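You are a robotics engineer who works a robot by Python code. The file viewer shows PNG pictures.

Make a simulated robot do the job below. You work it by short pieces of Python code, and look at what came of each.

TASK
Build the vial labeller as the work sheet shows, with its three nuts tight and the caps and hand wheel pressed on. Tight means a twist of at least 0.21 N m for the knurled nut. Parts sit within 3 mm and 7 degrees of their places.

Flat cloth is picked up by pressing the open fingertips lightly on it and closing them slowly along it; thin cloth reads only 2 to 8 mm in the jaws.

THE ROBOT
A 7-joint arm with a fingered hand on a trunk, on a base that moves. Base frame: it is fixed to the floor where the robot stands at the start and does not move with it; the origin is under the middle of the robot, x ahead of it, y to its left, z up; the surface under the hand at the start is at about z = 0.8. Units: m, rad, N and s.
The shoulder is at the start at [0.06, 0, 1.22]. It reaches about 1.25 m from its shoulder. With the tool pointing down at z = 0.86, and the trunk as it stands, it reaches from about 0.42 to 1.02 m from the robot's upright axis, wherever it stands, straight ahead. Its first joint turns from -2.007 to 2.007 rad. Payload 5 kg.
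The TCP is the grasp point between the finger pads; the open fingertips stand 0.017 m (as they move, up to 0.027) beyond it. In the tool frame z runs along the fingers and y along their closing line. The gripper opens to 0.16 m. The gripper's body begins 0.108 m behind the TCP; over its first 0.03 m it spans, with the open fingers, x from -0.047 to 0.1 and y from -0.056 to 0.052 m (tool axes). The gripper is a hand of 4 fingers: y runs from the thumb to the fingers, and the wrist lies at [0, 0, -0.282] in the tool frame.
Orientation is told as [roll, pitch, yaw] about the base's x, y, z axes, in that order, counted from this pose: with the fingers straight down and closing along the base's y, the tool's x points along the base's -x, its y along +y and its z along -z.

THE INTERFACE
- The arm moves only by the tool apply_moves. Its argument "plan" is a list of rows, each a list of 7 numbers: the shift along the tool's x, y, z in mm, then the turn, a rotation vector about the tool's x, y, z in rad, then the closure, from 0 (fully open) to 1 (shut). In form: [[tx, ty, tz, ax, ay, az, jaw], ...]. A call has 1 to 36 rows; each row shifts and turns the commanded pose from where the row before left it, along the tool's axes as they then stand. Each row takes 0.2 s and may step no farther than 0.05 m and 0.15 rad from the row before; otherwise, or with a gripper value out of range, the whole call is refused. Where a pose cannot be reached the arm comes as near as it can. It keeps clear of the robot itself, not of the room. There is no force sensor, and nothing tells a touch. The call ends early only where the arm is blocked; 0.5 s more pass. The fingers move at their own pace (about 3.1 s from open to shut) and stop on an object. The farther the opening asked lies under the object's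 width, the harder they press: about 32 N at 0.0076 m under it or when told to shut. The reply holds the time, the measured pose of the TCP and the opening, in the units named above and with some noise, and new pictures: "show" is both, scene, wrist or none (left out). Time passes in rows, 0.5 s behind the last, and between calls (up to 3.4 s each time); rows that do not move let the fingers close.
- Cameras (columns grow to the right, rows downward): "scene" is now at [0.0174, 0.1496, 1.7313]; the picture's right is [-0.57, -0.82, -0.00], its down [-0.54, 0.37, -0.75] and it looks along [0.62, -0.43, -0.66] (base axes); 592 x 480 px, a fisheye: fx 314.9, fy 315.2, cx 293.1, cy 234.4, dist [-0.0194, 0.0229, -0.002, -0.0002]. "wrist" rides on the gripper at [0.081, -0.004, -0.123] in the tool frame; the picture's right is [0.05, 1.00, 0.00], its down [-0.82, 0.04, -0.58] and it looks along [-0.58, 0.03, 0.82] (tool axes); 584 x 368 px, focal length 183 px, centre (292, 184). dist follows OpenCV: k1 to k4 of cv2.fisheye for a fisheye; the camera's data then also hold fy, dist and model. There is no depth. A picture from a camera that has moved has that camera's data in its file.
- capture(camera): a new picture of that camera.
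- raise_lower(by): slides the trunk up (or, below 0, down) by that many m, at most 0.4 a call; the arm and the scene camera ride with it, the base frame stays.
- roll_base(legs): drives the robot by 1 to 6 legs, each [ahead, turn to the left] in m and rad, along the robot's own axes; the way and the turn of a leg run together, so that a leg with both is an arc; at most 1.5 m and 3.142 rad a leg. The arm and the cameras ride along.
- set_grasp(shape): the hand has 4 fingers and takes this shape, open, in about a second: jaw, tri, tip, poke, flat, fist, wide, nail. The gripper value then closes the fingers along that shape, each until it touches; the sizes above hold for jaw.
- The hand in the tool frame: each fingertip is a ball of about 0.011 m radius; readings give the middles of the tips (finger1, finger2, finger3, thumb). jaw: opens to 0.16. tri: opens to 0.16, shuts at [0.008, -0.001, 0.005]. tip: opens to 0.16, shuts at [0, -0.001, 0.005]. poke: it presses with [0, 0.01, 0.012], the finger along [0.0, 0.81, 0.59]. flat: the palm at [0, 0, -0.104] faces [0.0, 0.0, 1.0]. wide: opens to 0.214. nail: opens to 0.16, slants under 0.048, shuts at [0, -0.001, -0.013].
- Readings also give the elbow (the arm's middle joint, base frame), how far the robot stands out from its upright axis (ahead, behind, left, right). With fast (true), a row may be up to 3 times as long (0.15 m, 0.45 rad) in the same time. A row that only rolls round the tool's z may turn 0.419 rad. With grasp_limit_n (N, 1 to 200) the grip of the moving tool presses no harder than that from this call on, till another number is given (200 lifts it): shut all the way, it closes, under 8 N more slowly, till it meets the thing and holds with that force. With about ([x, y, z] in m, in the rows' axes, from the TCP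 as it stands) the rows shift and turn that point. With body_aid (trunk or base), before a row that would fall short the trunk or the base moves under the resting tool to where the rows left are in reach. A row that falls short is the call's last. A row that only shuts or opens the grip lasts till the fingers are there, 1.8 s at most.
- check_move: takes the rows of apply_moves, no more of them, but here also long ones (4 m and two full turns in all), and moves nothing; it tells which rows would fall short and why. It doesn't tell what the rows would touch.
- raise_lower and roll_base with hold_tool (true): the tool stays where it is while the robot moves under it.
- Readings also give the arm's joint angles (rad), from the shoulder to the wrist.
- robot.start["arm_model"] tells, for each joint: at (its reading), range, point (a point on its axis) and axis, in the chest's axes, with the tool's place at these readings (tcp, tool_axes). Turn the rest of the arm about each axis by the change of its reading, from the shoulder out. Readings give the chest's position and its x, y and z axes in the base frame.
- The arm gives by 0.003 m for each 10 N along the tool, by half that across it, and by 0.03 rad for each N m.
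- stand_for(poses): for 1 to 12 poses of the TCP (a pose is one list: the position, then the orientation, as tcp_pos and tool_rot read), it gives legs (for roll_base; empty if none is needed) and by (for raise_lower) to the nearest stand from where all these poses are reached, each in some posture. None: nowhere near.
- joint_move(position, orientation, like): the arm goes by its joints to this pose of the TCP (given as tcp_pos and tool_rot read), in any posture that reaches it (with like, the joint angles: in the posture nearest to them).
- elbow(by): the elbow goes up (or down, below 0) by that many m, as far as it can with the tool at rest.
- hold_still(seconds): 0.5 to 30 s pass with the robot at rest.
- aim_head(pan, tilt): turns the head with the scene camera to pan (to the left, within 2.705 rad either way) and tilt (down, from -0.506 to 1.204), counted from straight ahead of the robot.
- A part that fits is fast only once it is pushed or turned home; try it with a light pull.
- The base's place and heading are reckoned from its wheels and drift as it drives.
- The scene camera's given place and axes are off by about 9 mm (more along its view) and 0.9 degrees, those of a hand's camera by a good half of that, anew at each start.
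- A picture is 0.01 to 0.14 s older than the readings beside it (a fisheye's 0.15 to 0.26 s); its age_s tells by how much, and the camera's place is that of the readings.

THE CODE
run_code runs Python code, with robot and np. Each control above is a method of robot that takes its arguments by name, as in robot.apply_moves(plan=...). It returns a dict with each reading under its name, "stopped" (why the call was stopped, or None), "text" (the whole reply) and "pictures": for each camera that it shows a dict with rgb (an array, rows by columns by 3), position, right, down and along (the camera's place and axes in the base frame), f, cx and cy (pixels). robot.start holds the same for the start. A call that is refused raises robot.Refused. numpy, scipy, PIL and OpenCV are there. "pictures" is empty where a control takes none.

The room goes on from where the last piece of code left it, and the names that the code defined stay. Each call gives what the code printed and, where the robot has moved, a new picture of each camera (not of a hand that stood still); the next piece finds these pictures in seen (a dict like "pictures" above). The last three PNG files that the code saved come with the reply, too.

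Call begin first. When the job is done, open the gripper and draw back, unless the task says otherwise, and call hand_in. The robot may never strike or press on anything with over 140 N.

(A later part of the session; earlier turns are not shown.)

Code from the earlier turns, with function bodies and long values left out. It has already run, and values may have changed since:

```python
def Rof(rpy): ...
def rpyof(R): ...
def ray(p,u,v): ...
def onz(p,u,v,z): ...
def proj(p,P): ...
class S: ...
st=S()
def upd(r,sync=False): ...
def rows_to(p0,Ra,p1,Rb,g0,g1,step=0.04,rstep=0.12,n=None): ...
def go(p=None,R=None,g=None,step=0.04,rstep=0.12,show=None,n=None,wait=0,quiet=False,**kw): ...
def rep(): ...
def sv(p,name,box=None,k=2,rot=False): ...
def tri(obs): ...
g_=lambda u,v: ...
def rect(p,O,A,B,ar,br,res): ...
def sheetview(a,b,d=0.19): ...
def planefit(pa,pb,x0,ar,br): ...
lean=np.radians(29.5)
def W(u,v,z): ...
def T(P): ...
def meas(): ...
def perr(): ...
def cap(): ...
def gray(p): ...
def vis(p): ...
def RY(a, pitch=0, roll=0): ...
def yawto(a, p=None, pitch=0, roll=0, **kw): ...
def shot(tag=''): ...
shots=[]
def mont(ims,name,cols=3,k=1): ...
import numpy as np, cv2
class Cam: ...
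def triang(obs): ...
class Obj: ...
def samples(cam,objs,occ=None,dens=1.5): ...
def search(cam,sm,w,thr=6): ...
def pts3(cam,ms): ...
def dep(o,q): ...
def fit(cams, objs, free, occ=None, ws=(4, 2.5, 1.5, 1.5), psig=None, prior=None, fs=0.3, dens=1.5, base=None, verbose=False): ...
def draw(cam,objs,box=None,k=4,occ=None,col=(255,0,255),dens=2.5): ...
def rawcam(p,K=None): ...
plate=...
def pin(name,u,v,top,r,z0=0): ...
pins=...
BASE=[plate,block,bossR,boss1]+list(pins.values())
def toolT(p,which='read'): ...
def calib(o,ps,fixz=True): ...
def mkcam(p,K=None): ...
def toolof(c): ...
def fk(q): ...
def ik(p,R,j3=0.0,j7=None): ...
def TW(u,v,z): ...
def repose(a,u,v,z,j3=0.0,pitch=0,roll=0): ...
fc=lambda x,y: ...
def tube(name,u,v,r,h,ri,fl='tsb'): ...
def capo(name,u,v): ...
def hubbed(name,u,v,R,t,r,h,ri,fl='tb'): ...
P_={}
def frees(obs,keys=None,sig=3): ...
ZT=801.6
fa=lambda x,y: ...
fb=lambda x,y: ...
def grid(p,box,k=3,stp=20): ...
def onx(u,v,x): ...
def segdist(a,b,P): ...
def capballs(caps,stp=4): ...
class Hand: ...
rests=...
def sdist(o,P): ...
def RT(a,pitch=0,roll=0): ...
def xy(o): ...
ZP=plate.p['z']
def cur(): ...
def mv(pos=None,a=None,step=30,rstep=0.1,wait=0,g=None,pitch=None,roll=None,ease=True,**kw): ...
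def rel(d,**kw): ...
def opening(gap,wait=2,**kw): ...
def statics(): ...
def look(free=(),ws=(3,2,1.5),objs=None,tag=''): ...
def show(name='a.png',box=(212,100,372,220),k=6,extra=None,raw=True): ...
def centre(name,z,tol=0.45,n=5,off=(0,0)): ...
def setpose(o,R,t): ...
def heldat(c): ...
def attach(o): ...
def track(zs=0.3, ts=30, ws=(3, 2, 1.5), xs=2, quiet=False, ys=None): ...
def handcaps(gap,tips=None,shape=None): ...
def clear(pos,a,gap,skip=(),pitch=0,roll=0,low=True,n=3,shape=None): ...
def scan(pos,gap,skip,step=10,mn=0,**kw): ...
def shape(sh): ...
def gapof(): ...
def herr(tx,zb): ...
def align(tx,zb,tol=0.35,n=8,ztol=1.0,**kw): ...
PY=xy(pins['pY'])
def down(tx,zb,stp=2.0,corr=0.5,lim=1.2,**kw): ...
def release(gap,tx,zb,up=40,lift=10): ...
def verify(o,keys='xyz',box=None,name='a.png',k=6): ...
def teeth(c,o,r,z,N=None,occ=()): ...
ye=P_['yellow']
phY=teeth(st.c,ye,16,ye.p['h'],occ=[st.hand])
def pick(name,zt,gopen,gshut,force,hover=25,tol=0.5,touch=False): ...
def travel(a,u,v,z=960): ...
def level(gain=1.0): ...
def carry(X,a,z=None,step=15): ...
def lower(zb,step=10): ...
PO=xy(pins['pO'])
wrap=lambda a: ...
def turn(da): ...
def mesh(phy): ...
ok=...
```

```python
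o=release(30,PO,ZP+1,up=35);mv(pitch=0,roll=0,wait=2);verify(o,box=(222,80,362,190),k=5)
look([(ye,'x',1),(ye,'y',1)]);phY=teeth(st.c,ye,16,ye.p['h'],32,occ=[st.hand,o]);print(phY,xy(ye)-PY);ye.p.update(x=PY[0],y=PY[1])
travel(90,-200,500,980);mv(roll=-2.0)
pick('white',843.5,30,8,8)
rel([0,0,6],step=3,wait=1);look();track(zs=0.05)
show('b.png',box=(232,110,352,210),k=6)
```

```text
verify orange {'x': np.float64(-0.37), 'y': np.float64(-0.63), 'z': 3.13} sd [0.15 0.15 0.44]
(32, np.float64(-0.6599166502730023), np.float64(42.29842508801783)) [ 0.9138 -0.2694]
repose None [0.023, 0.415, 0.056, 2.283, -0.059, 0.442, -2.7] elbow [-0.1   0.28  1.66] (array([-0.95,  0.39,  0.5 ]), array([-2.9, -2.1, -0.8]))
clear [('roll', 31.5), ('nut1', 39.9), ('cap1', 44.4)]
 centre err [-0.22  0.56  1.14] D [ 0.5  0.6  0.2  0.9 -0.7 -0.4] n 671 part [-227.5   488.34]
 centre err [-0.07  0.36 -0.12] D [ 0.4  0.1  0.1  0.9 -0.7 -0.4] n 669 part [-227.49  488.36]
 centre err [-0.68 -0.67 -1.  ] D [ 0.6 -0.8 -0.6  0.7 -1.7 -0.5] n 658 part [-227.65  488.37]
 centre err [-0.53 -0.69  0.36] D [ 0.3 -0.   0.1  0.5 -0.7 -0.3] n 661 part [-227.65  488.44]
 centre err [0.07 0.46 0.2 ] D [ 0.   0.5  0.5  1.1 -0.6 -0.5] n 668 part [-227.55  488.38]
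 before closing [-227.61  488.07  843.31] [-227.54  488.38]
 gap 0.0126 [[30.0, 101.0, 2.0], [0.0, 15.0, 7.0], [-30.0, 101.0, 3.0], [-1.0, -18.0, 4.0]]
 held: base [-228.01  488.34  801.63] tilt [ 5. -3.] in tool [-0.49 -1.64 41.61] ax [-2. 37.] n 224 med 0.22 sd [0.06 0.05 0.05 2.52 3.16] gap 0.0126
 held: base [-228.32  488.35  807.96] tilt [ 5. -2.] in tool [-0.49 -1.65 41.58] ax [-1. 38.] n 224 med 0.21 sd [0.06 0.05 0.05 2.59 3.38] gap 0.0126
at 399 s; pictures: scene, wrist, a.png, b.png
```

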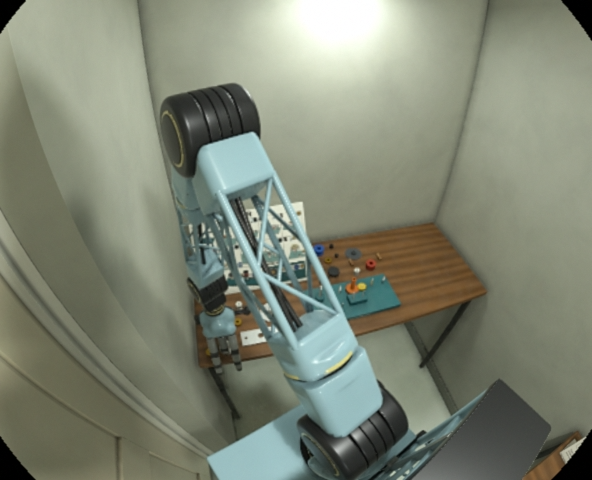

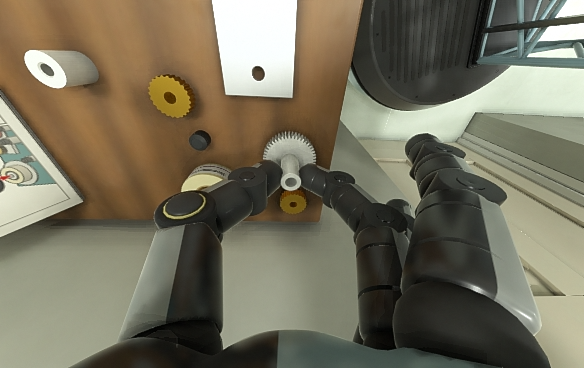

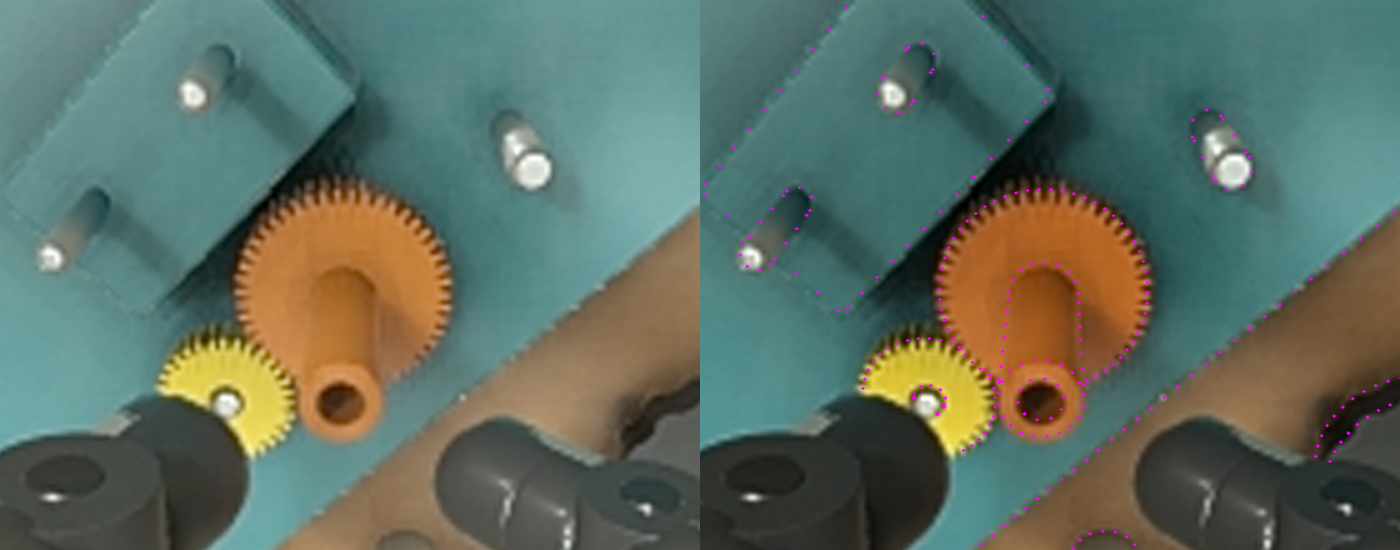

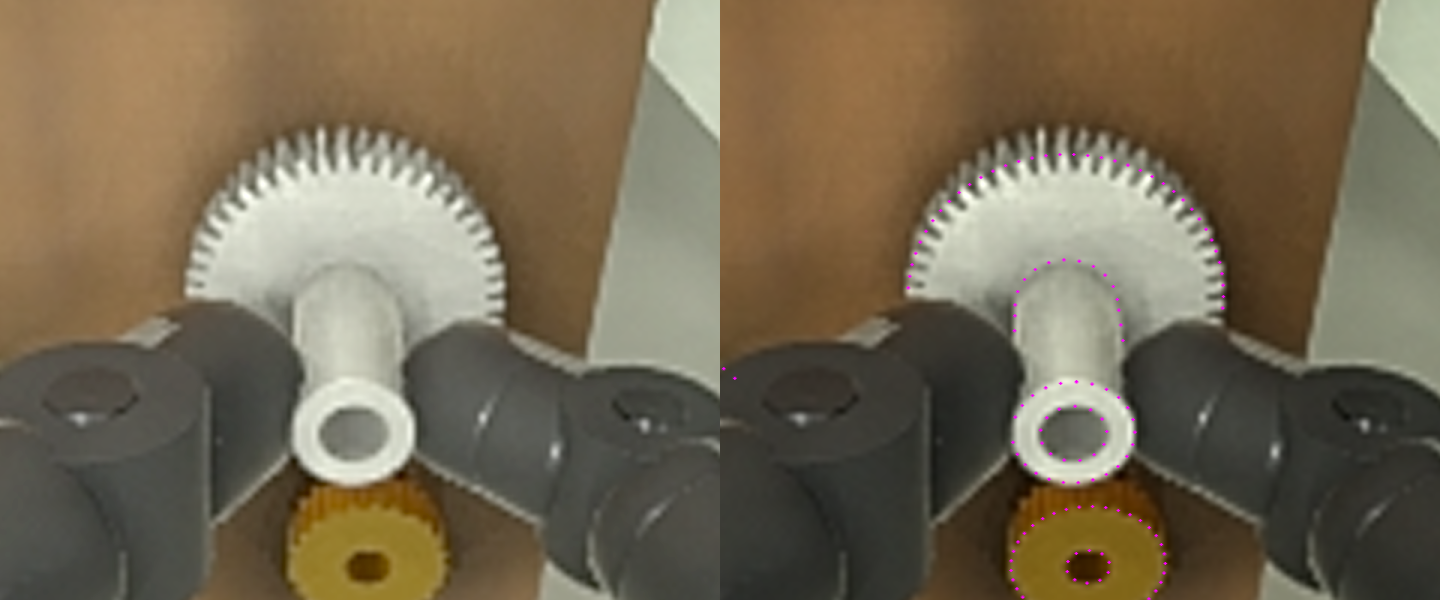

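```python
ZS=ZP+1.2;ye.p['z']=ZS;P_['orange'].p['z']=ZS
PW=xy(pins['pW']);scan([*PW,ZS+42],30,['white','pW'],roll=-2,mn=5)
mv([-200,520,950],step=12)
carry(PW,-70);level();look();track(zs=0.05)
lower(ZP+49);align(PW,ZP+49,tol=0.7)
turn(mesh(phY[1]));look();track(zs=0.05);mesh(phY[1])
lower(ZP+41,step=4);align(PW,ZP+41,tol=0.45,n=6)
st.dz0=(cur()-st.t)[2]
ok=down(PW,ZP+31,stp=3.5,lim=1.5)
show('a.png',box=(232,100,352,200),k=6)
```

```text
-270:plate/26 -260:plate/26 -250:yellow/24 -240:yellow/21 -230:yellow/19 -220:yellow/17 -210:sR/15 -200:sR/11 -190:sR/8 -180:sR/7 -170:sR/8 -160:sR/11 -150:sR/15 -140:yellow/17 -130:yellow/19 -120:yellow/21 -110:red/24 -100:red/23 -90:rol3/23 -80:rol3/24 -70:yellow/25 -60:yellow/22 -50:yellow/20 -40:orange/11 0:sR/7 80:r3/17
 held: base [336.03 614.7  907.41] tilt [-49. -15.] in tool [-0.53 -2.88 41.48] ax [-0. 83.] n 221 med 0.2 sd [0.06 0.05 0.05 2.88 3.17] gap 0.0126
[0.534, 0.766, -0.543, 1.82, 0.625, 0.714, -1.428]
 held: base [335.72 614.33 907.23] tilt [-1. -1.] in tool [-0.54 -2.91 41.47] ax [ 1. 84.] n 226 med 0.2 sd [0.05 0.05 0.05 2.8  3.04] gap 0.0126
 held: base [334.7  614.51 868.35] tilt [19.  5.] in tool [-0.54 -2.8  41.45] ax [ 1. 64.] n 229 med 0.23 sd [0.06 0.05 0.05 2.8  3.18] gap 0.0132
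 align err [-0.5   1.59 -1.27] tilt [19.  5.] in tool [-0.54 -2.8  41.43] gap 13.2 D [ 0.  -0.3  0.6 -0.1 -0.3  0.4]
 align err [-1.13 -0.47 -0.09] tilt [20.  4.] in tool [-0.56 -2.77 41.42] gap 13.2 D [ 0.3 -0.3  0.4 -0.5 -0.5  0.3]
 align err [-0.07  0.11  0.34] tilt [20.  4.] in tool [-0.55 -2.77 41.4 ] gap 13.2 D [-0.1  0.7  0.1 -0.  -0.3  0.4]
 mesh error, of a pitch -0.12
 held: base [334.46 616.02 866.54] tilt [19.  6.] in tool [-0.44 -2.8  41.38] ax [-0. 64.] n 228 med 0.21 sd [0.06 0.05 0.05 2.76 3.23] gap 0.0132
 mesh error, of a pitch 0.03
 held: base [333.15 617.53 859.91] tilt [20.  4.] in tool [-0.52 -2.76 41.36] ax [ 1. 63.] n 225 med 0.22 sd [0.06 0.05 0.05 2.75 3.23] gap 0.0132
 align err [ 1.06 -1.46 -0.82] tilt [20.  4.] in tool [-0.52 -2.74 41.35] gap 13.2 D [-0.5 -0.2  0.7 -1.1 -0.8 -0.5]
 align err [-0.02 -0.09  0.63] tilt [22.  3.] in tool [-0.62 -2.69 41.33] gap 13.2 D [-0.5 -0.7  0.  -1.1 -0.3  0.4]
 down err [ 0.05 -0.42 -5.72] tilt [21.  1.] in tool [-0.62 -2.71 41.31] gap 13.2 cmd-true [ 0.  -1.5  0.5]
 down err [-0.27  0.31 -2.71] tilt [30. 19.] in tool [-0.12 -2.17 41.33] gap 13.2 cmd-true [-0.9 -0.5  0. ]
 down err [0.31 0.32 0.53] tilt [23.  6.] in tool [-0.49 -2.64 41.29] gap 13.2 cmd-true [ 0.  -0.7  0.6]
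at 419 s; pictures: scene, wrist, a.png
```

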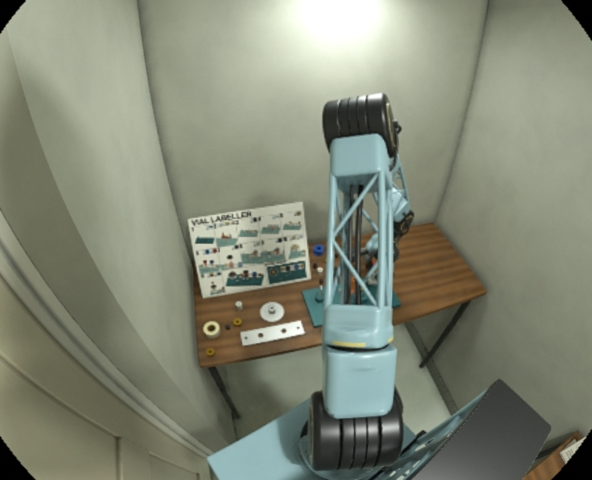

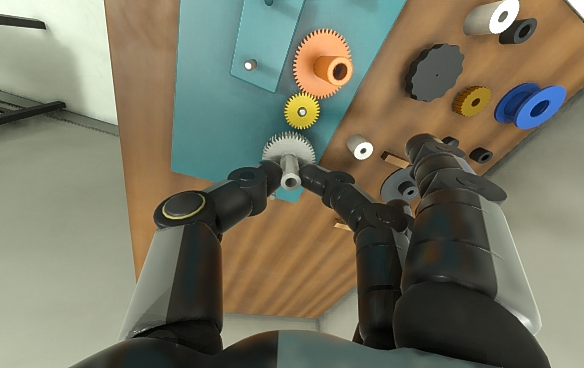

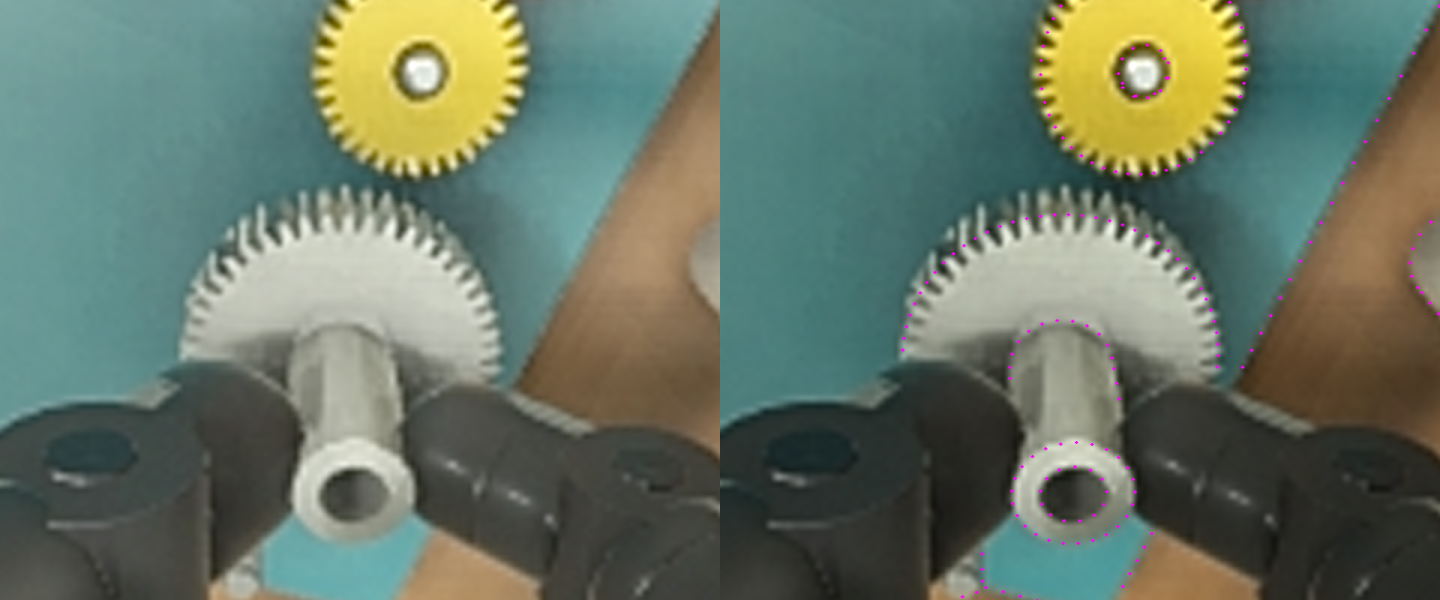

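```python
level();look();track(zs=0.05);mesh(phY[1]);st.dz0=(cur()-st.t)[2]
ok=down(PW,ZP+13,stp=6,lim=2)
if ok: mesh(phY[1]);ok=down(PW,ZS+0.5,stp=3,lim=2)
if herr(PW,ZS)[2]>-2:
    o=release(30,PW,ZS,up=45);mv(pitch=0,roll=0,wait=2);verify(o,box=(222,50,382,190),k=4.5)
else: show('a.png',box=(232,100,352,200),k=6)
```

```text
held: base [334.76 616.21 848.81] tilt [ 5. -1.] in tool [-0.59 -2.57 41.27] ax [ 4. 59.] n 230 med 0.18 sd [0.05 0.05 0.05 2.62 3.07] gap 0.0132
 mesh error, of a pitch 0.04
 down err [  0.4    0.22 -11.13] tilt [ 13. -15.] in tool [-1.15 -2.5  41.26] gap 13.2 cmd-true [ 0.4 -0.3  0.9]
 down err [ 0.66 -0.38 -5.52] tilt [ 8. -3.] in tool [-0.7  -2.52 41.25] gap 13.2 cmd-true [ 0.4 -1.   0.6]
 down err [-0.23 -0.57 -0.26] tilt [6. 7.] in tool [-0.27 -2.47 41.23] gap 13.2 cmd-true [-0.6 -1.5  0.3]
 mesh error, of a pitch 0.02
 down err [-0.4   0.27 -8.22] tilt [ 8. -0.] in tool [-0.59 -2.49 41.22] gap 13.2 cmd-true [-0.6 -0.8  0.7]
 down err [ 0.54 -0.11 -4.98] tilt [ 7. -3.] in tool [-0.67 -2.49 41.2 ] gap 13.2 cmd-true [ 0.2 -1.1  0.9]
 down err [-0.1   0.09 -2.31] tilt [ 8. 17.] in tool [ 0.05 -2.21 41.2 ] gap 13.2 cmd-true [-0.9 -0.9  0.6]
 down err [-0.48  0.03 -0.56] tilt [9. 2.] in tool [-0.4  -2.4  41.17] gap 13.2 cmd-true [-0.8 -0.9  0.1]
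 verify white {'x': np.float64(0.55), 'y': np.float64(0.02), 'z': 0.26} sd [0.17 0.09 0.4 ]
at 429 s; pictures: scene, wrist, a.png
```

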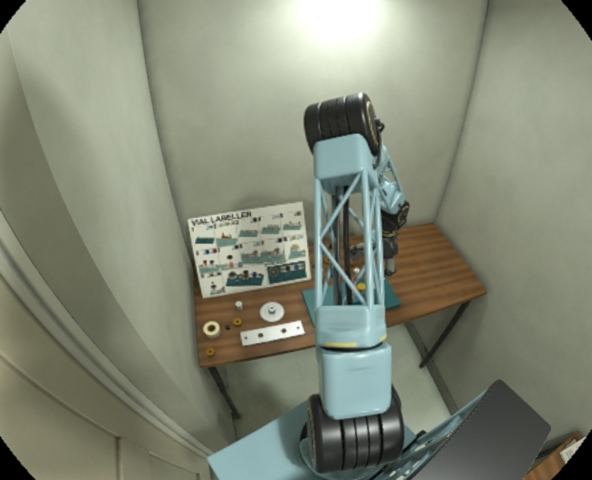

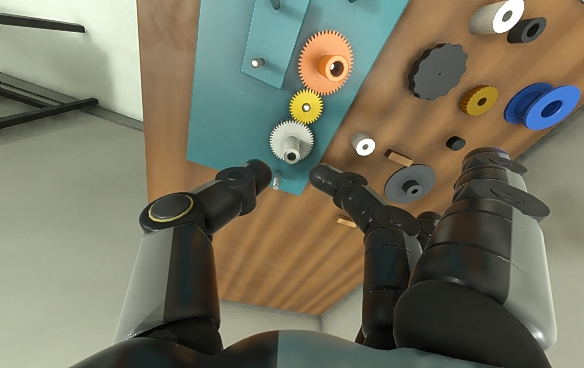

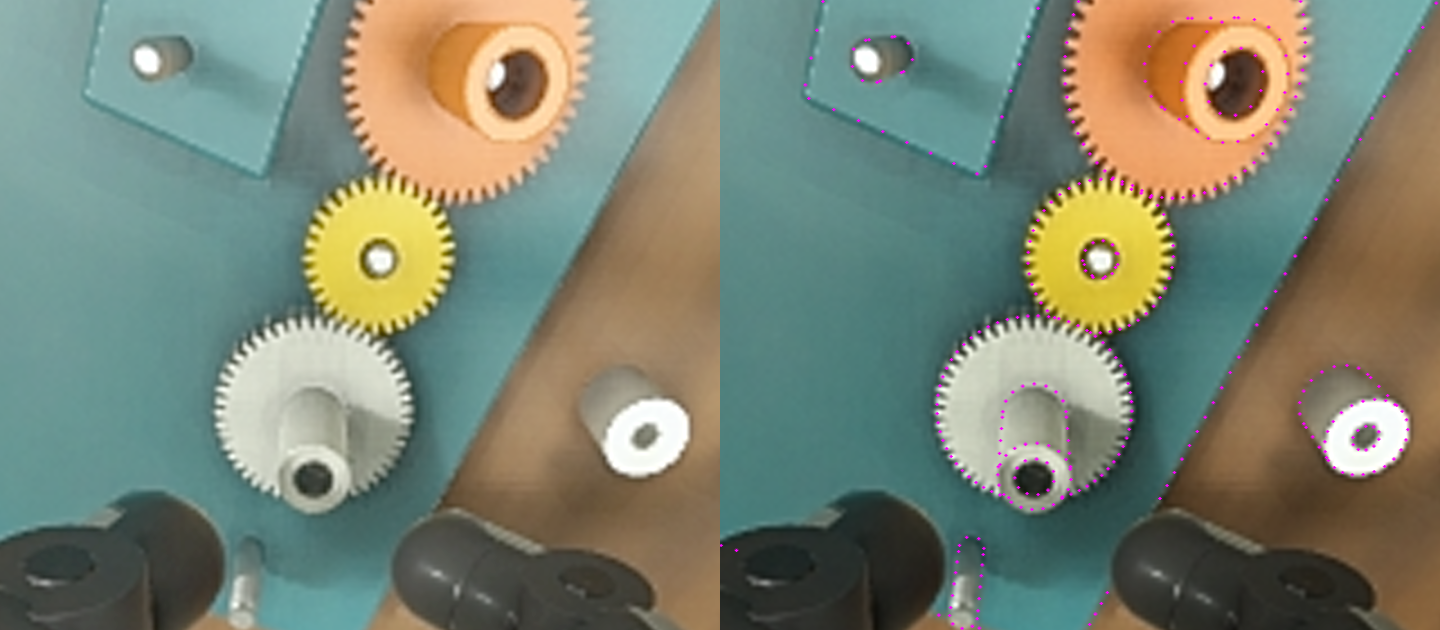

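```python
c=mkcam(shots[22]);fa=lambda x,y:(450-x/4.5-.5,200-y/4.5-.5)
print('table far edge',[c.onz(*fa(*q),ZT).round(1) for q in((335,200),(900,232),(1430,258))],'stand',[c.onz(*fa(*q),ZT+2).round(1) for q in((335,200),(0,482))])
c=mkcam(shots[18]);sv(c.rgb,'a.png',k=2)
im=c.rgb.copy()
for b in (0,100,200,300):
    P=np.array([131,718+b*np.sin(lean),802+b*np.cos(lean)]);uv=c.proj(P)[0];cv2.circle(im,(int(uv[0]),int(uv[1])),2,(255,0,0),-1)
c2=mkcam(shots[14]);im2=c2.rgb.copy()
for b in (0,50,100,150,200,300):
    P=np.array([131,718+b*np.sin(lean),802+b*np.cos(lean)]);uv=c2.proj(P)[0];cv2.circle(im2,(int(uv[0]),int(uv[1])),2,(255,0,0),-1)
mont([im,im2],'a.png',2,1.3)
def clear(pos,a,gap,skip=(),pitch=0,roll=0,low=2,n=3,shape=None):
    low=2 if low is True else low
    caps=handcaps(gap,shape=shape)[:10];n1=len(capballs(caps))
    caps+=[(np.array([x,124,-14.]),np.array([x,40,-110.]),11.5) for x in(30,-30)]
    caps+=[(np.array([x,y,z]),np.array([x,y-25,z-50.]),11) for x in(30,-30) for y,z in((107,-1.),(95,4.))[:int(low)]]
    caps+=[(np.array([x,y,-125.]),np.array([x,y,-300.]),25) for x in(-25,25) for y in(-30,30)]+[(np.array([50,0,-130.]),np.array([85,0,-130.]),22)]
    B=capballs(caps,6);n1=len(capballs(caps[:10],6));P=B[:,:3]@RT(a,pitch,roll).T+np.array(pos);r=B[:,3];out={}
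    for o in BASE+list(P_.values())+rests:
        if o.name not in skip and (o is plate or np.linalg.norm(xy(o)-pos[:2])<270): out[o.name]=(sdist(o,P)-r).min()
    out['wall']=(P[:,0]+340-r).min();out['back']=(925-P[:,1]-r).min();out['table']=(P[n1:,2]-r[n1:]).min()-ZT
    if 'plate' in skip: out['plate*']=(sdist(plate,P[n1:])-r[n1:]).min()
    e=np.stack([P[:,0]-131,-((P[:,1]-718)*np.cos(lean)-(P[:,2]-802)*np.sin(lean)),P[:,2]-1075],1)
    out['sheet']=(np.linalg.norm(np.maximum(e,0),axis=1)+np.minimum(e.max(1),0)-r).min()
    return [(k,round(float(v),1)) for k,v in sorted(out.items(),key=lambda kv:kv[1])[:n]]
def tcpfor(X,zc,a,pitch=0,roll=0): return np.r_[X,zc]-RT(a,pitch,roll)@np.array([0,0,5.])
def search_pose(X,zc,gap,skip,low=1,pitches=(0,-6,-12,6,12),roll=-2,mn=3,step=10):
    for pt in pitches:
        print(' pitch',pt,' '.join(f'{a}:{c[0][0]}/{c[0][1]:.0f}' for a in range(-270,90,step) for c in [clear(tcpfor(X,zc,a,pt,roll),a,gap,skip,pt,roll,low)] if c[0][1]>mn))
for nm in('sp1','sp2'): print(nm);search_pose(xy(P_[nm]),ZT+12.5,28,[nm],mn=1)
for nm in('sL','sR'): print(nm);search_pose(xy(pins[nm]),ZS+13,26,[nm,'plate'],pitches=(0,-10))
```

```text
table far edge [array([124. , 912.2, 801.6]), array([395.9, 910.5, 801.6]), array([643.8, 913.4, 801.6])] stand [array([126.2, 907.9, 803.6]), array([126. , 724.6, 803.6])]
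sp1
 pitch 0 
 pitch -6 
 pitch -12 
 pitch 6 
 pitch 12 
sp2
 pitch 0 
 pitch -6 
 pitch -12 
 pitch 6 
 pitch 12 
sL
 pitch 0 -130:orange/4 -120:wheel/8 -110:wheel/8 -100:wheel/8 -90:rol2/5 70:boss1/8 80:boss1/5
 pitch -10 -130:orange/4 -100:wheel/3 70:plate*/8
sR
 pitch 0 -270:plate*/13 -260:plate*/13 -250:white/11 -240:white/7 -120:white/7 -110:red/4 -100:red/4 -90:red/6 -80:red/4 -70:rol3/4 -60:rol3/4 -50:white/4 60:white/8 70:white/12 80:plate*/13
 pitch -10 -270:plate*/8 -260:white/16 -250:white/11 -240:white/7 -120:red/4 -80:red/9 -50:white/4 60:white/8 70:plate*/8 80:plate*/8
at 429 s; pictures: a.png
```

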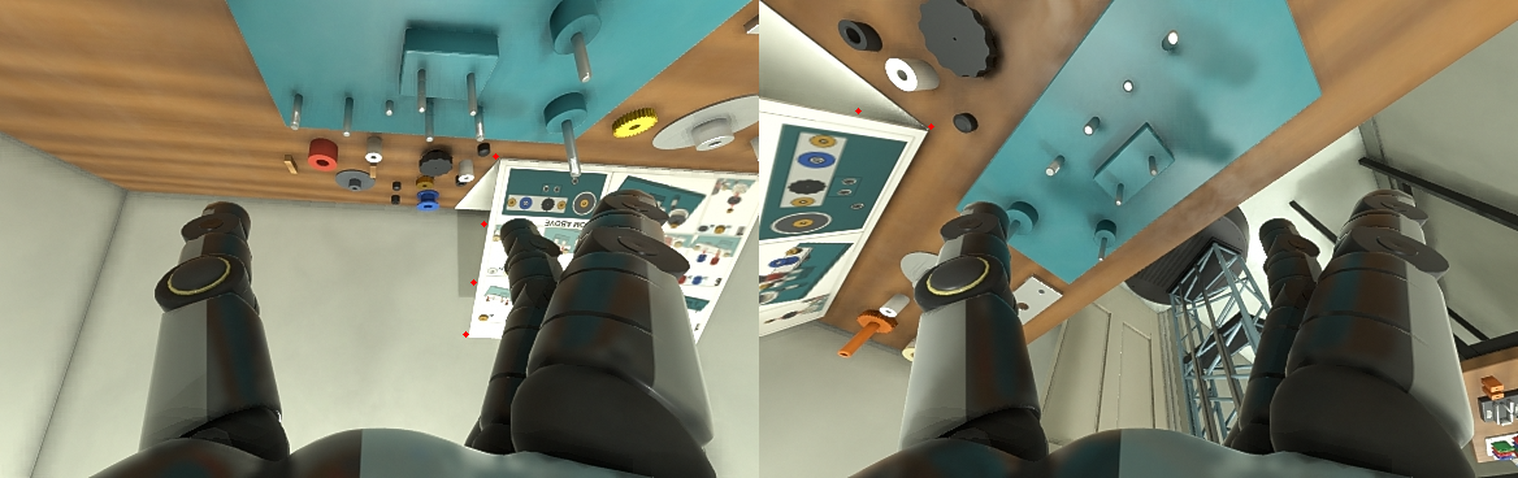

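```python
def curl(c): # idle tip position for a squeeze
    return np.interp(c,[0,1,2],[124,107,95]),np.interp(c,[0,1,2],[-14,-1,4])
_B={}
def clear(pos,a,gap,skip=(),pitch=0,roll=0,low=2,n=3,shape=None):
    key=(gap,shape or st.shape,low)
    if key not in _B:
        caps=handcaps(gap,shape=shape)[:10];n1=len(capballs(caps,6))
        caps+=[(np.array([x,124,-14.]),np.array([x,40,-110.]),11.5) for x in(30,-30)]
        caps+=[(np.array([x,y,z]),np.array([x,y-25,z-45.]),11) for x in(30,-30) for y,z in(curl(low/2),curl(low)) if low]
        caps+=[(np.array([x,y,-125.]),np.array([x,y,-300.]),25) for x in(-24,24) for y in(-30,28)]+[(np.array([50,0,-130.]),np.array([85,0,-130.]),22)]
        _B[key]=capballs(caps,6),n1
    B,n1=_B[key];pos=np.array(pos);P=B[:,:3]@RT(a,pitch,roll).T+pos;r=B[:,3];out={};lo=P[:,2]-r<915;Pl,rl=P[lo],r[lo]
    if lo.any():
        for o in BASE+list(P_.values())+rests:
            if o.name not in skip and (o is plate or np.linalg.norm(xy(o)-pos[:2])<(290 if o.name=='bridge' else 190)): out[o.name]=(sdist(o,Pl)-rl).min()
    out['wall']=(P[:,0]+340-r).min();out['back']=(922-P[:,1]-r).min();out['table']=(P[n1:,2]-r[n1:]).min()-ZT
    for nm in ('plate','bridge'):
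        if nm in skip: out[nm+'*']=(sdist(plate if nm=='plate' else P_[nm],P[n1:])-r[n1:]).min()
    e=np.stack([P[:,0]-127,-((P[:,1]-718)*np.cos(lean)-(P[:,2]-802)*np.sin(lean)),P[:,2]-1075],1)
    out['sheet']=(np.linalg.norm(np.maximum(e,0),axis=1)+np.minimum(e.max(1),0)-r).min()
    return [(k,round(float(v),1)) for k,v in sorted(out.items(),key=lambda kv:kv[1])[:n]]
def best_pose(X,zc,gap,skip,low=1,pitches=(0,-8,-16,-24,8,16,24),rolls=(-2,),step=7.5,top=6,yaws=None):
    res=[]
    for pt in pitches:
        for ro in rolls:
            for a in (np.arange(-270,90,step) if yaws is None else yaws):
                c=clear(tcpfor(X,zc,a,pt,ro),a,gap,skip,pt,ro,low);res.append((c[0][1]-0.03*abs(pt),float(a),pt,ro,c))
    res.sort(key=lambda t:-t[0])
    for t in res[:top]: print('  ',t[1:])
for nm in('sp1','sp2'):
    for low in (0.5,): print(nm,low);best_pose(xy(P_[nm]),ZT+12.5,26,[nm],low,top=8)
```

```text
sp1 0.5
   (67.5, 0, -2, [('sheet', -0.2), ('rol2', 0.9), ('plate', 1.5)])
   (-135.0, 24, -2, [('sheet', 0.5), ('rol2', 3.5), ('cap3', 4.5)])
   (60.0, 0, -2, [('sheet', -0.5), ('plate', 1.9), ('rol2', 5.1)])
   (-127.5, 24, -2, [('sp2', -0.8), ('rol2', -0.6), ('sheet', 3.5)])
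   (52.5, -8, -2, [('sheet', -2.4), ('plate', 0.1), ('rol2', 8.0)])
   (60.0, -8, -2, [('plate', -2.4), ('sheet', 2.3), ('rol2', 3.8)])
   (67.5, -8, -2, [('plate', -2.8), ('rol2', -0.6), ('sheet', 7.2)])
   (-232.5, -24, -2, [('sheet', -2.4), ('back', -2.2), ('rol2', 0.0)])
sp2 0.5
   (37.5, -24, -2, [('blue', 4.3), ('table', 4.7), ('nut3', 5.3)])
   (37.5, -16, -2, [('blue', 2.7), ('nut3', 7.8), ('back', 8.6)])
   (45.0, -24, -2, [('nut3', 2.6), ('table', 4.7), ('wheel', 5.9)])
   (-217.5, 24, -2, [('disc', 2.2), ('table', 4.7), ('blue', 6.0)])
   (-210.0, 24, -2, [('blue', 2.1), ('disc', 2.1), ('table', 4.7)])
   (45.0, -16, -2, [('back', 1.4), ('nut3', 4.6), ('blue', 7.3)])
   (37.5, -8, -2, [('back', 0.5), ('blue', 1.1), ('sheet', 9.6)])
   (30.0, -16, -2, [('blue', -1.1), ('sp1', 1.0), ('sheet', 5.4)])
at 429 s; pictures: none, as the robot has not moved
```

```python
from scipy.optimize import minimize
def opt_pose(X,zc,gap,skip,x0,low=0.5,rlim=(-5,-1),plim=(-30,30)):
    def f(x):
        pt=np.clip(x[1],*plim);ro=np.clip(x[2],*rlim);c=clear(tcpfor(X,zc,x[0],pt,ro),x[0],gap,skip,pt,ro,low,n=4)
        return np.log(np.sum(np.exp(-np.array([v for _,v in c])/1.0)))+0.02*abs(pt)+0.1*abs(x[1]-pt)+0.1*abs(x[2]-ro)
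    o=minimize(f,x0,method='Nelder-Mead',options=dict(initial_simplex=np.array(x0)+np.vstack([np.zeros(3),np.diag([5,-5,-1.5])]),maxfev=150))
    a,pt,ro=o.x[0],np.clip(o.x[1],*plim),np.clip(o.x[2],*rlim);print('  ',np.round([a,pt,ro],1),clear(tcpfor(X,zc,a,pt,ro),a,gap,skip,pt,ro,low,n=5));return a,pt,ro
opt_pose(xy(P_['sp1']),ZT+12.5,25,['sp1'],[64,-4,-4])
opt_pose(xy(P_['sp1']),ZT+12.5,25,['sp1'],[-135,24,-3])
opt_pose(xy(P_['sp1']),ZT+12.5,25,['sp1','rol2'],[75,-8,-4])
opt_pose(xy(P_['sp1']),ZT+12.5,25,['sp1','rol2'],[-120,20,-4])
opt_pose(xy(P_['sp2']),ZT+12.5,25,['sp2'],[38,-20,-3])
print('rol2');best_pose(xy(P_['rol2']),ZT+20,30,['rol2'],0.5,top=4)
for nm in('sL','sR'): print(nm);best_pose(xy(pins[nm]),ZS+13+8,25,[nm,'plate'],0.5,pitches=(-20,-4),rolls=(-4,),top=6)
```

```text
[61.8 -5.7 -4.9] [('rol2', 3.2), ('sheet', 3.5), ('plate', 4.6), ('blue', 12.9), ('nut3', 20.6)]
   [-132.3   23.3   -3.3] [('sheet', 1.8), ('rol2', 1.9), ('table', 7.8), ('sp2', 8.7), ('blue', 8.8)]
   [72.3 -3.8 -5. ] [('plate', 5.5), ('sheet', 6.4), ('blue', 13.1), ('table', 22.0), ('cap2', 25.0)]
   [-114.1   22.4   -5. ] [('blue', 7.3), ('sp2', 7.6), ('sheet', 9.4), ('table', 11.7), ('back', 12.6)]
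   [ 40.  -22.3  -5. ] [('blue', 7.1), ('nut3', 7.3), ('back', 9.4), ('table', 11.7), ('rol2', 12.3)]
rol2
   (45.0, 8, -2, [('cap2', 9.5), ('bossR', 10.2), ('sheet', 11.6)])
   (37.5, 0, -2, [('wheel', 8.5), ('plate', 9.0), ('sheet', 9.3)])
   (37.5, 8, -2, [('sheet', 8.4), ('wheel', 8.6), ('cap2', 12.4)])
   (-142.5, 16, -2, [('wheel', 8.5), ('sheet', 8.9), ('cap2', 11.0)])
sL
   (-112.5, -4, -4, [('orange', 14.1), ('block', 16.0), ('r1', 16.7)])
   (75.0, -4, -4, [('block', 13.9), ('orange', 15.6), ('r1', 16.3)])
   (-112.5, -20, -4, [('orange', 13.9), ('wheel', 15.8), ('block', 16.2)])
   (-105.0, -4, -4, [('block', 12.7), ('r1', 14.8), ('orange', 16.8)])
   (67.5, -4, -4, [('orange', 12.7), ('r1', 13.5), ('block', 17.0)])
   (-105.0, -20, -4, [('block', 13.0), ('wheel', 15.8), ('orange', 16.6)])
sR
   (-270.0, -4, -4, [('white', 20.7), ('plate*', 29.8), ('pW', 39.9)])
   (-90.0, -4, -4, [('white', 20.5), ('red', 22.1), ('pW', 39.7)])
   (-270.0, -20, -4, [('white', 20.9), ('plate*', 21.2), ('table', 37.3)])
   (-82.5, -4, -4, [('white', 19.0), ('red', 25.1), ('rol3', 32.2)])
   (82.5, -4, -4, [('white', 18.8), ('plate*', 29.7), ('pW', 37.2)])
   (-82.5, -20, -4, [('white', 19.2), ('red', 22.1), ('rol3', 25.4)])
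at 429 s; pictures: none, as the robot has not moved
```

```python
def pathclear(p1,a1=None,pt1=None,ro1=None,gap=None,skip=(),low=0,n=12):
    p0=cur();a1=st.yaw if a1 is None else a1;pt1=st.pitch if pt1 is None else pt1;ro1=st.roll if ro1 is None else ro1;gap=round(gap or gapof())
    return min((clear(p0+(np.array(p1)-p0)*t,st.yaw+(a1-st.yaw)*t,gap,skip,st.pitch+(pt1-st.pitch)*t,st.roll+(ro1-st.roll)*t,low,n=1)[0] for t in np.linspace(0,1,n)),key=lambda c:c[1])
def smv(p1,a=None,pitch=None,roll=None,skip=(),low=0,mn=1,**kw):
    if st.held is not None: skip=list(skip)+[st.held.name]
    c=pathclear(p1,a,pitch,roll,skip=skip,low=low)
    if c[1]<mn: raise RuntimeError(f'path blocked {c}')
    return mv(p1,a=a,pitch=pitch,roll=roll,**kw)
def repose(a,u,v,z,j3=0.0,pitch=0,roll=0):
    p=TW(u,v,z);R=RY(a,pitch,roll);q,c=ik(p,R,j3)
    r=robot.joint_move(position=p.tolist(),orientation=rpyof(R).tolist(),like=q.tolist());upd(r);st.p=p;st.R=R;st.yaw=a;st.pitch=pitch;st.roll=roll
    print('repose',r['stopped'],r['joint angles'],'elbow',T(r['elbow']).round(2));return r
def approach(name,zc,a,pitch,roll,gopen,hover=28,high=950):
    ob=P_[name];opening(gopen,wait=0);t=tcpfor(xy(ob),zc,a,pitch,roll)
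    print('clear',clear(t,a,gopen,[name],pitch,roll,0.5))
    smv([t[0],t[1],high],a,pitch,roll,step=25);smv(t+[0,0,hover],step=15,wait=2,skip=[name]);centre(name,t[2]+hover,tol=1,n=3);st.zt=t[2]
def settle(name,touch=True,tol=0.5):
    ob=P_[name];zt=st.zt+(2.5 if touch else 0)
    rel([0,0,zt-st.t[2]],step=6,wait=2);centre(name,zt,tol=tol)
    if touch: rel([0,0,st.zt-0.8-st.t[2]],step=2,wait=2)
    look([(ob,'x',2),(ob,'y',2)]);print(' before closing: mid',(st.t+st.Rt@[0,0,5.]).round(2),xy(ob).round(2),'cmd-true',(cur()-st.t).round(1))
def grip(name,gshut,force):
    ob=P_[name]
    r=opening(gshut,wait=4,grasp_limit_n=force);print(' gap',r['finger_gap'],(np.array(r['fingertips'])*1000).round().tolist())
    look([(ob,'x',2),(ob,'y',2)]);attach(ob);track(zs=0.05,ts=10)
    rel([0,0,5],step=2.5,wait=2);look();track(zs=0.05,ts=30)
mv([*cur()[:2],980],step=25)
print(ik(TW(161,779,820),RY(62,-5.7,-3.5),0.3))
repose(62,200,700,980,j3=0.3)
approach('sp1',ZT+13.3,62,-5.7,-3.5,26)
print(st.r['joint angles']);show(k=4.5)
```

```text
(array([ 0.8449,  1.0461,  0.3   ,  1.4855, -0.2379,  0.6891, -2.7868]), np.float64(8.684281877267306e-30))
repose None [0.918, 0.7, 0.309, 1.754, -0.302, 0.733, -2.742] elbow [0.15 0.36 1.58]
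clear [('plate', 2.4), ('rol2', 3.0), ('sheet', 3.1)]
 centre err [-0.32  0.94  0.75] D [ 0.6 -1.1  0.2  1.4 -0.3 -1.4] n 1050 part [160.78 778.9 ]
[0.876, 1.011, 0.347, 1.503, -0.281, 0.721, -2.749]
at 438 s; pictures: scene, wrist, a.png
```

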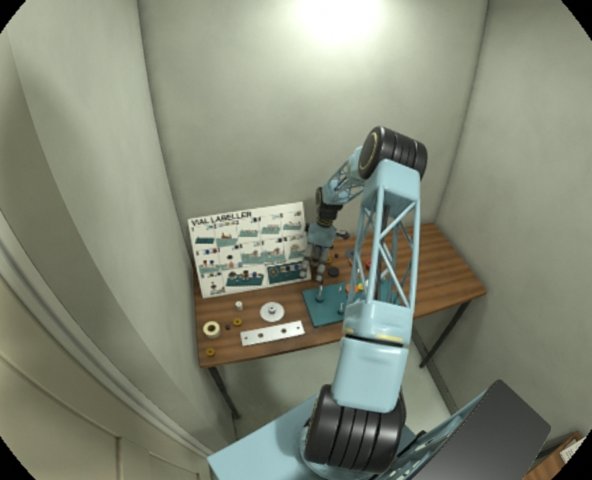

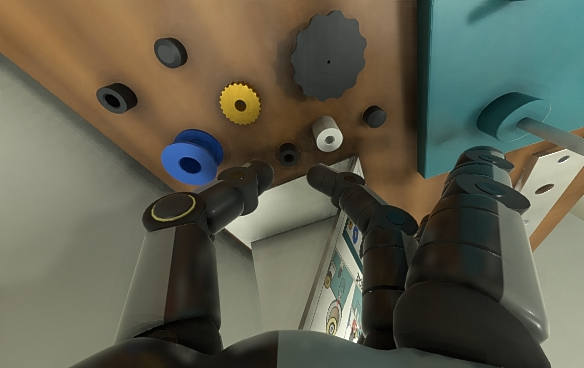

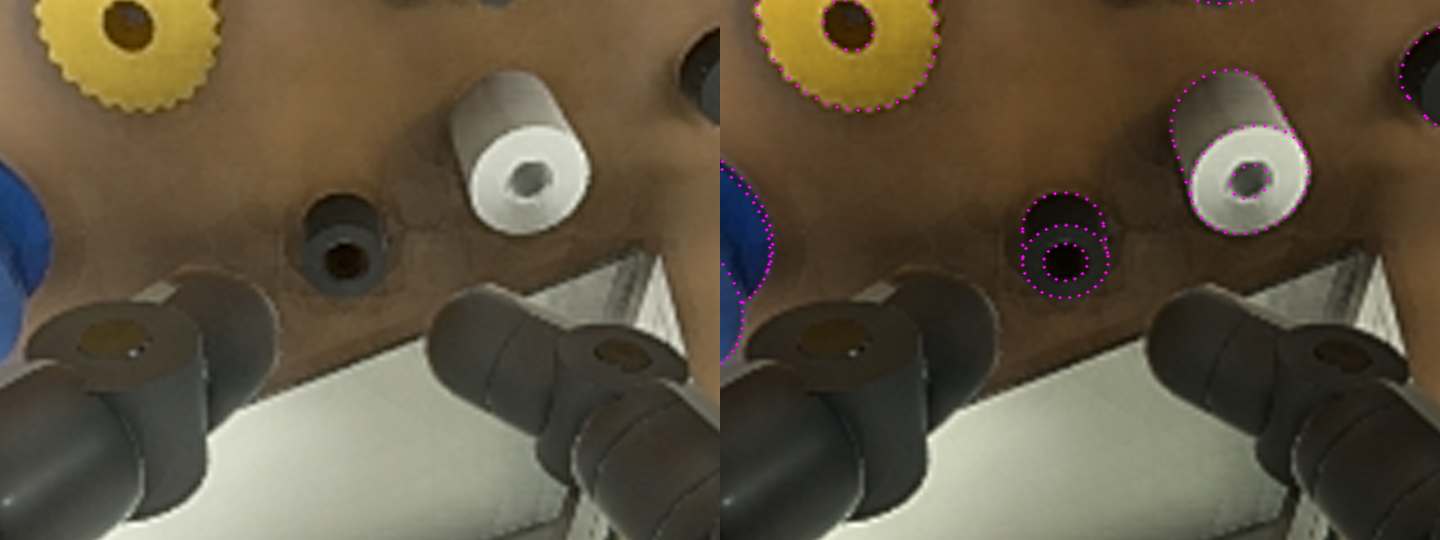

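```python
settle('sp1');grip('sp1',11,3);show('a.png',box=(242,130,342,210),k=7)
```

```text
centre err [-0.45  0.19 -0.87] D [-0.2 -0.4  0.7  1.9  0.4 -1. ] n 1021 part [160.94 779.04]
 centre err [ 0.41 -0.2   0.4 ] D [-0.3 -0.6 -0.1  1.3  0.7 -0.6] n 1075 part [160.94 779.04]
 before closing: mid [161.23 779.11 815.93] [161.01 779.17] cmd-true [-0.9  0.2 -1.5]
 gap 0.0163 [[30.0, 114.0, -6.0], [-0.0, 16.0, 6.0], [-29.0, 111.0, -5.0], [0.0, -20.0, 4.0]]
 held: base [161.25 779.98 801.47] tilt [ 1. -0.] in tool [ 1.14 -1.63 19.13] ax [-99.  56.] n 108 med 0.24 sd [0.1  0.14 0.05 8.77 8.48] gap 0.0163
 held: base [160.22 779.69 804.8 ] tilt [13.  1.] in tool [ 1.06 -1.5  19.14] ax [-94.  70.] n 90 med 0.27 sd [ 0.12  0.18  0.05 18.24 17.1 ] gap 0.0162
at 445 s; pictures: scene, wrist, a.png
```

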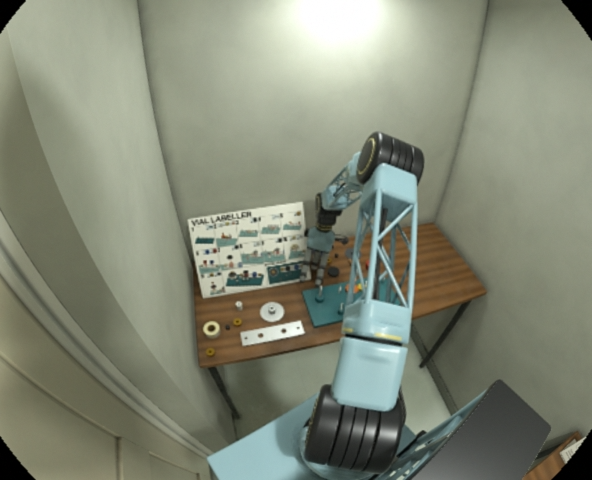

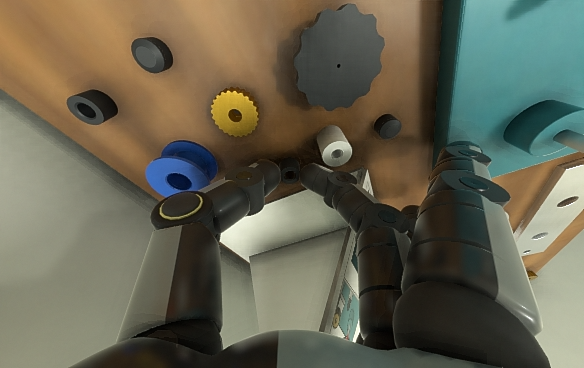

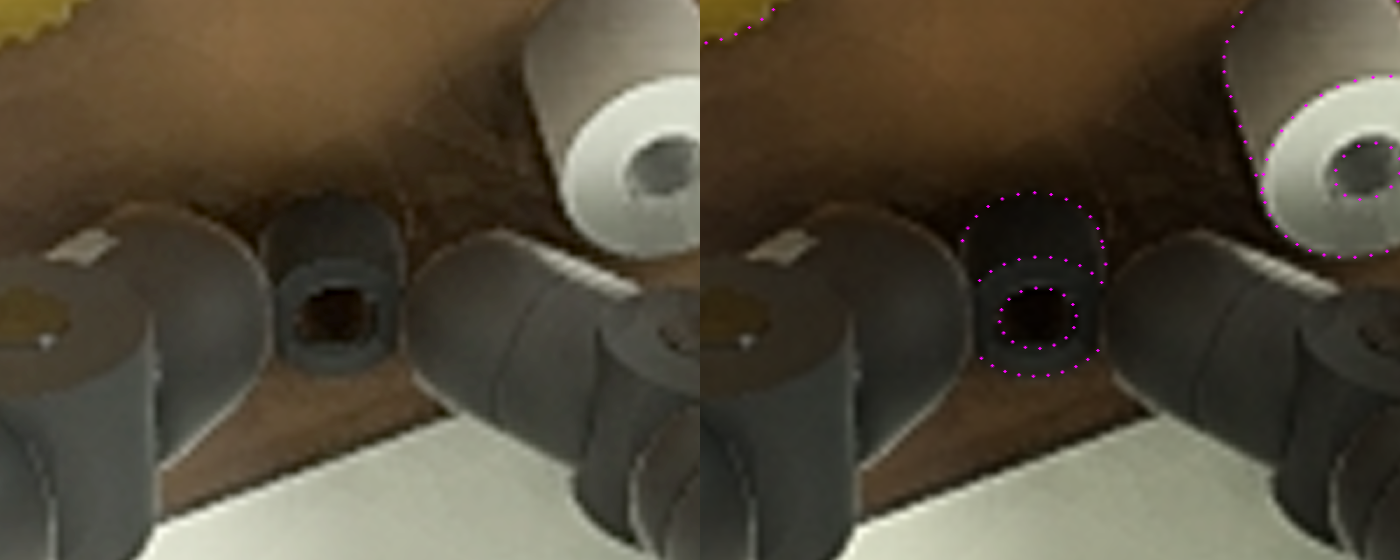

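```python
smv([*cur()[:2],870],step=8,low=0.5,mn=0);smv([200,740,945],step=12,low=0.5);look();track(zs=0.05)
SR=xy(pins['sR']);SL=xy(pins['sL'])
carry(SR,-90);lower(ZP+36+10);align(SR,ZP+46,tol=0.7);show('a.png',box=(242,120,342,210),k=7)
```

```text
held: base [200.09 739.69 926.34] tilt [33. 19.] in tool [ 0.82 -1.79 19.14] ax [-67.  79.] n 111 med 0.11 sd [ 0.12  0.12  0.05 12.11 13.56] gap 0.0162
 held: base [383.81 616.86 908.05] tilt [-16. -24.] in tool [ 0.92 -1.78 19.14] ax [-75.  77.] n 111 med 0.11 sd [ 0.11  0.13  0.05 12.85 12.83] gap 0.0161
[0.717, 0.757, -0.33, 1.81, 0.36, 0.52, -0.897]
 held: base [384.11 615.51 864.6 ] tilt [-19. -22.] in tool [ 0.98 -1.78 19.14] ax [-77.  78.] n 106 med 0.14 sd [ 0.12  0.13  0.05 13.38 13.42] gap 0.0161
 align err [-0.04  0.68 -0.48] tilt [-23. -18.] in tool [ 1.   -1.78 19.14] gap 16.1 D [-0.8  0.5  0.1  0.1  0.4 -0. ]
at 459 s; pictures: scene, wrist, a.png
```

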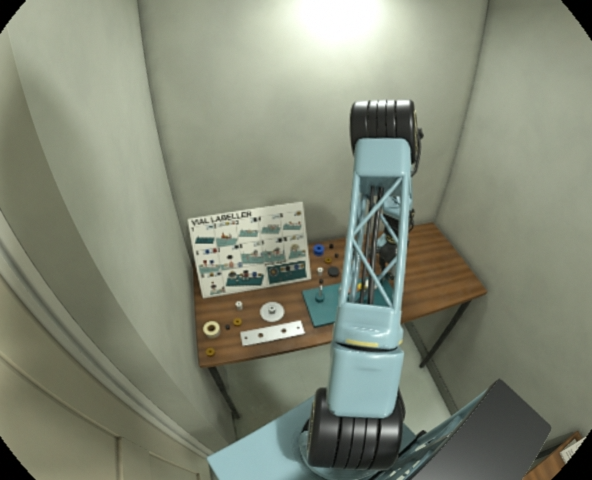

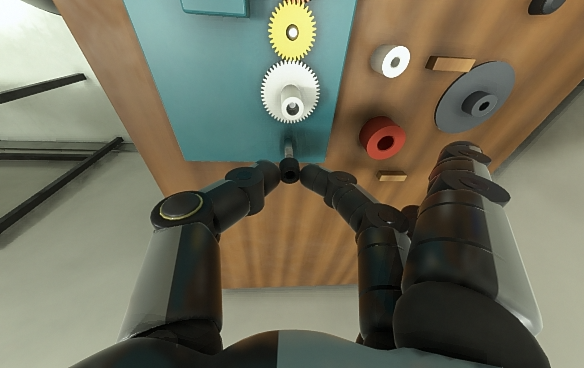

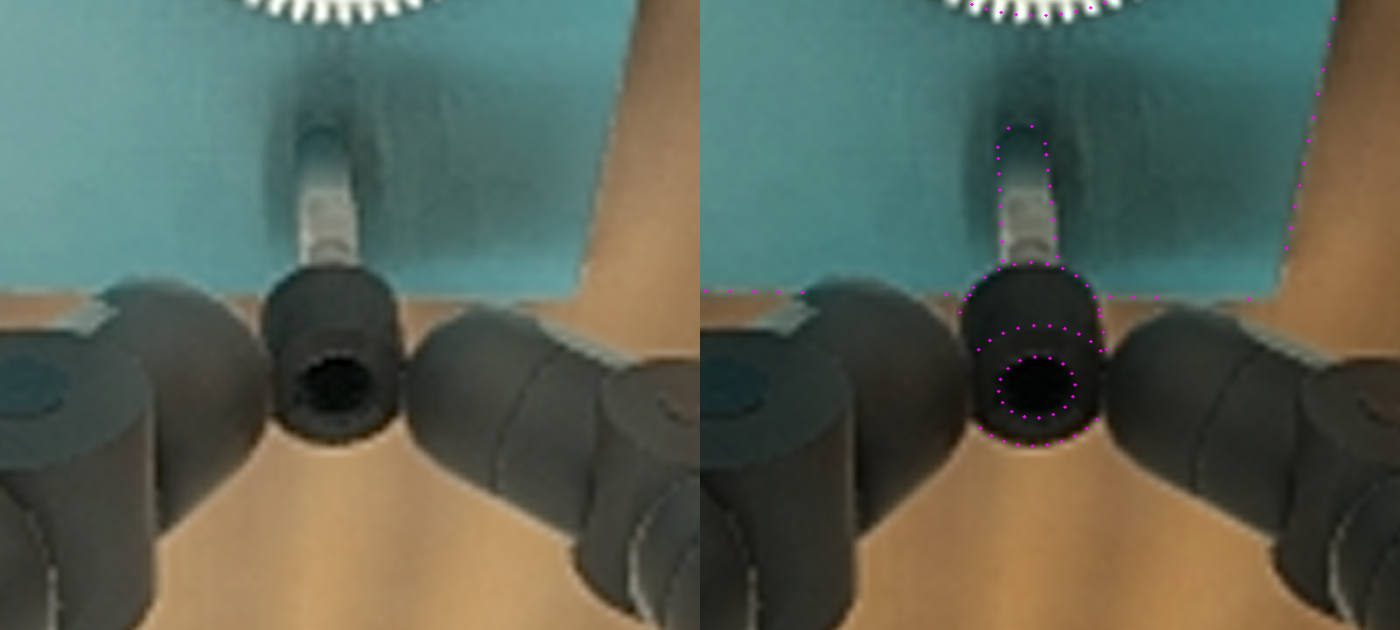

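```python
level(0.6);look();track(zs=0.05)
lower(ZP+38.5,step=4);align(SR,ZP+38.5,tol=0.35,n=8)
st.dz0=(cur()-st.t)[2]
ok=down(SR,ZP+29,stp=2,lim=1.5)
show('a.png',box=(242,120,342,210),k=7)
```

```text
held: base [383.8  615.27 864.24] tilt [ -8. -11.] in tool [ 0.99 -1.8  19.14] ax [-80.  83.] n 110 med 0.15 sd [ 0.11  0.13  0.05 13.28 13.03] gap 0.0161
 held: base [384.34 615.96 857.39] tilt [-11.  -9.] in tool [ 0.98 -1.8  19.14] ax [-80.  86.] n 107 med 0.15 sd [ 0.11  0.14  0.05 13.69 13.02] gap 0.0161
 align err [-0.34  0.21 -0.73] tilt [-12.  -4.] in tool [ 1.01 -1.81 19.14] gap 16.1 D [-0.7 -0.4  0.3  0.8 -0.  -1.2]
 align err [1.01 0.03 0.36] tilt [-12. -10.] in tool [ 0.99 -1.81 19.14] gap 16.1 D [-0.5 -0.4  0.5 -0.2 -2.3 -2.2]
 align err [-0.35  0.11 -0.39] tilt [-12. -11.] in tool [ 0.97 -1.81 19.14] gap 16.1 D [-0.7 -0.1  0.3 -0.1 -1.2 -1.7]
 align err [ 0.47 -0.25 -0.12] tilt [-11. -10.] in tool [ 0.99 -1.8  19.14] gap 16.1 D [-0.7  0.5  0.2  0.5 -1.7 -1.6]
 align err [0.7  0.72 0.09] tilt [-11.  -7.] in tool [ 1.   -1.82 19.14] gap 16.1 D [-0.7  0.6  0.1  0.2 -2.1 -1.7]
 align err [ 0.14 -0.5   0.58] tilt [-12. -10.] in tool [ 0.99 -1.83 19.14] gap 16.1 D [-0.7  0.2  0.1  0.4 -1.8 -2.8]
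 align err [ 0.19  0.41 -0.18] tilt [-11. -14.] in tool [ 0.95 -1.82 19.15] gap 16.1 D [-0.7  0.5  0.7 -0.3 -1.8 -2.8]
 align err [-0.09  0.21  0.29] tilt [-12. -12.] in tool [ 0.99 -1.83 19.15] gap 16.1 D [-0.6  0.6  0.6 -0.4 -1.8 -2.8]
 down err [-0.28  0.02 -6.7 ] tilt [-14.  -1.] in tool [ 1.12 -1.84 19.13] gap 16.1 cmd-true [0.7 0.6 0.3]
 down err [ 0.25  0.1  -4.92] tilt [-21.  18.] in tool [ 1.49 -1.94 19.09] gap 16.1 cmd-true [0.7 0.6 0.1]
 down err [ 0.49 -0.39 -3.5 ] tilt [-18.  -4.] in tool [ 1.04 -1.88 19.14] gap 16.1 cmd-true [ 1.6  0.2 -0.5]
 down err [ 0.26  0.07 -2.23] tilt [-30.  34.] in tool [ 1.88 -2.15 19.03] gap 16.1 cmd-true [ 0.7  0.2 -1.2]
 down err [ 0.24 -0.02  0.76] tilt [-40.  71.] in tool [ 2.55 -2.29 18.93] gap 16.1 cmd-true [ 0.1 -0.  -0.2]
 !! changed
at 468 s; pictures: scene, wrist, a.png
```

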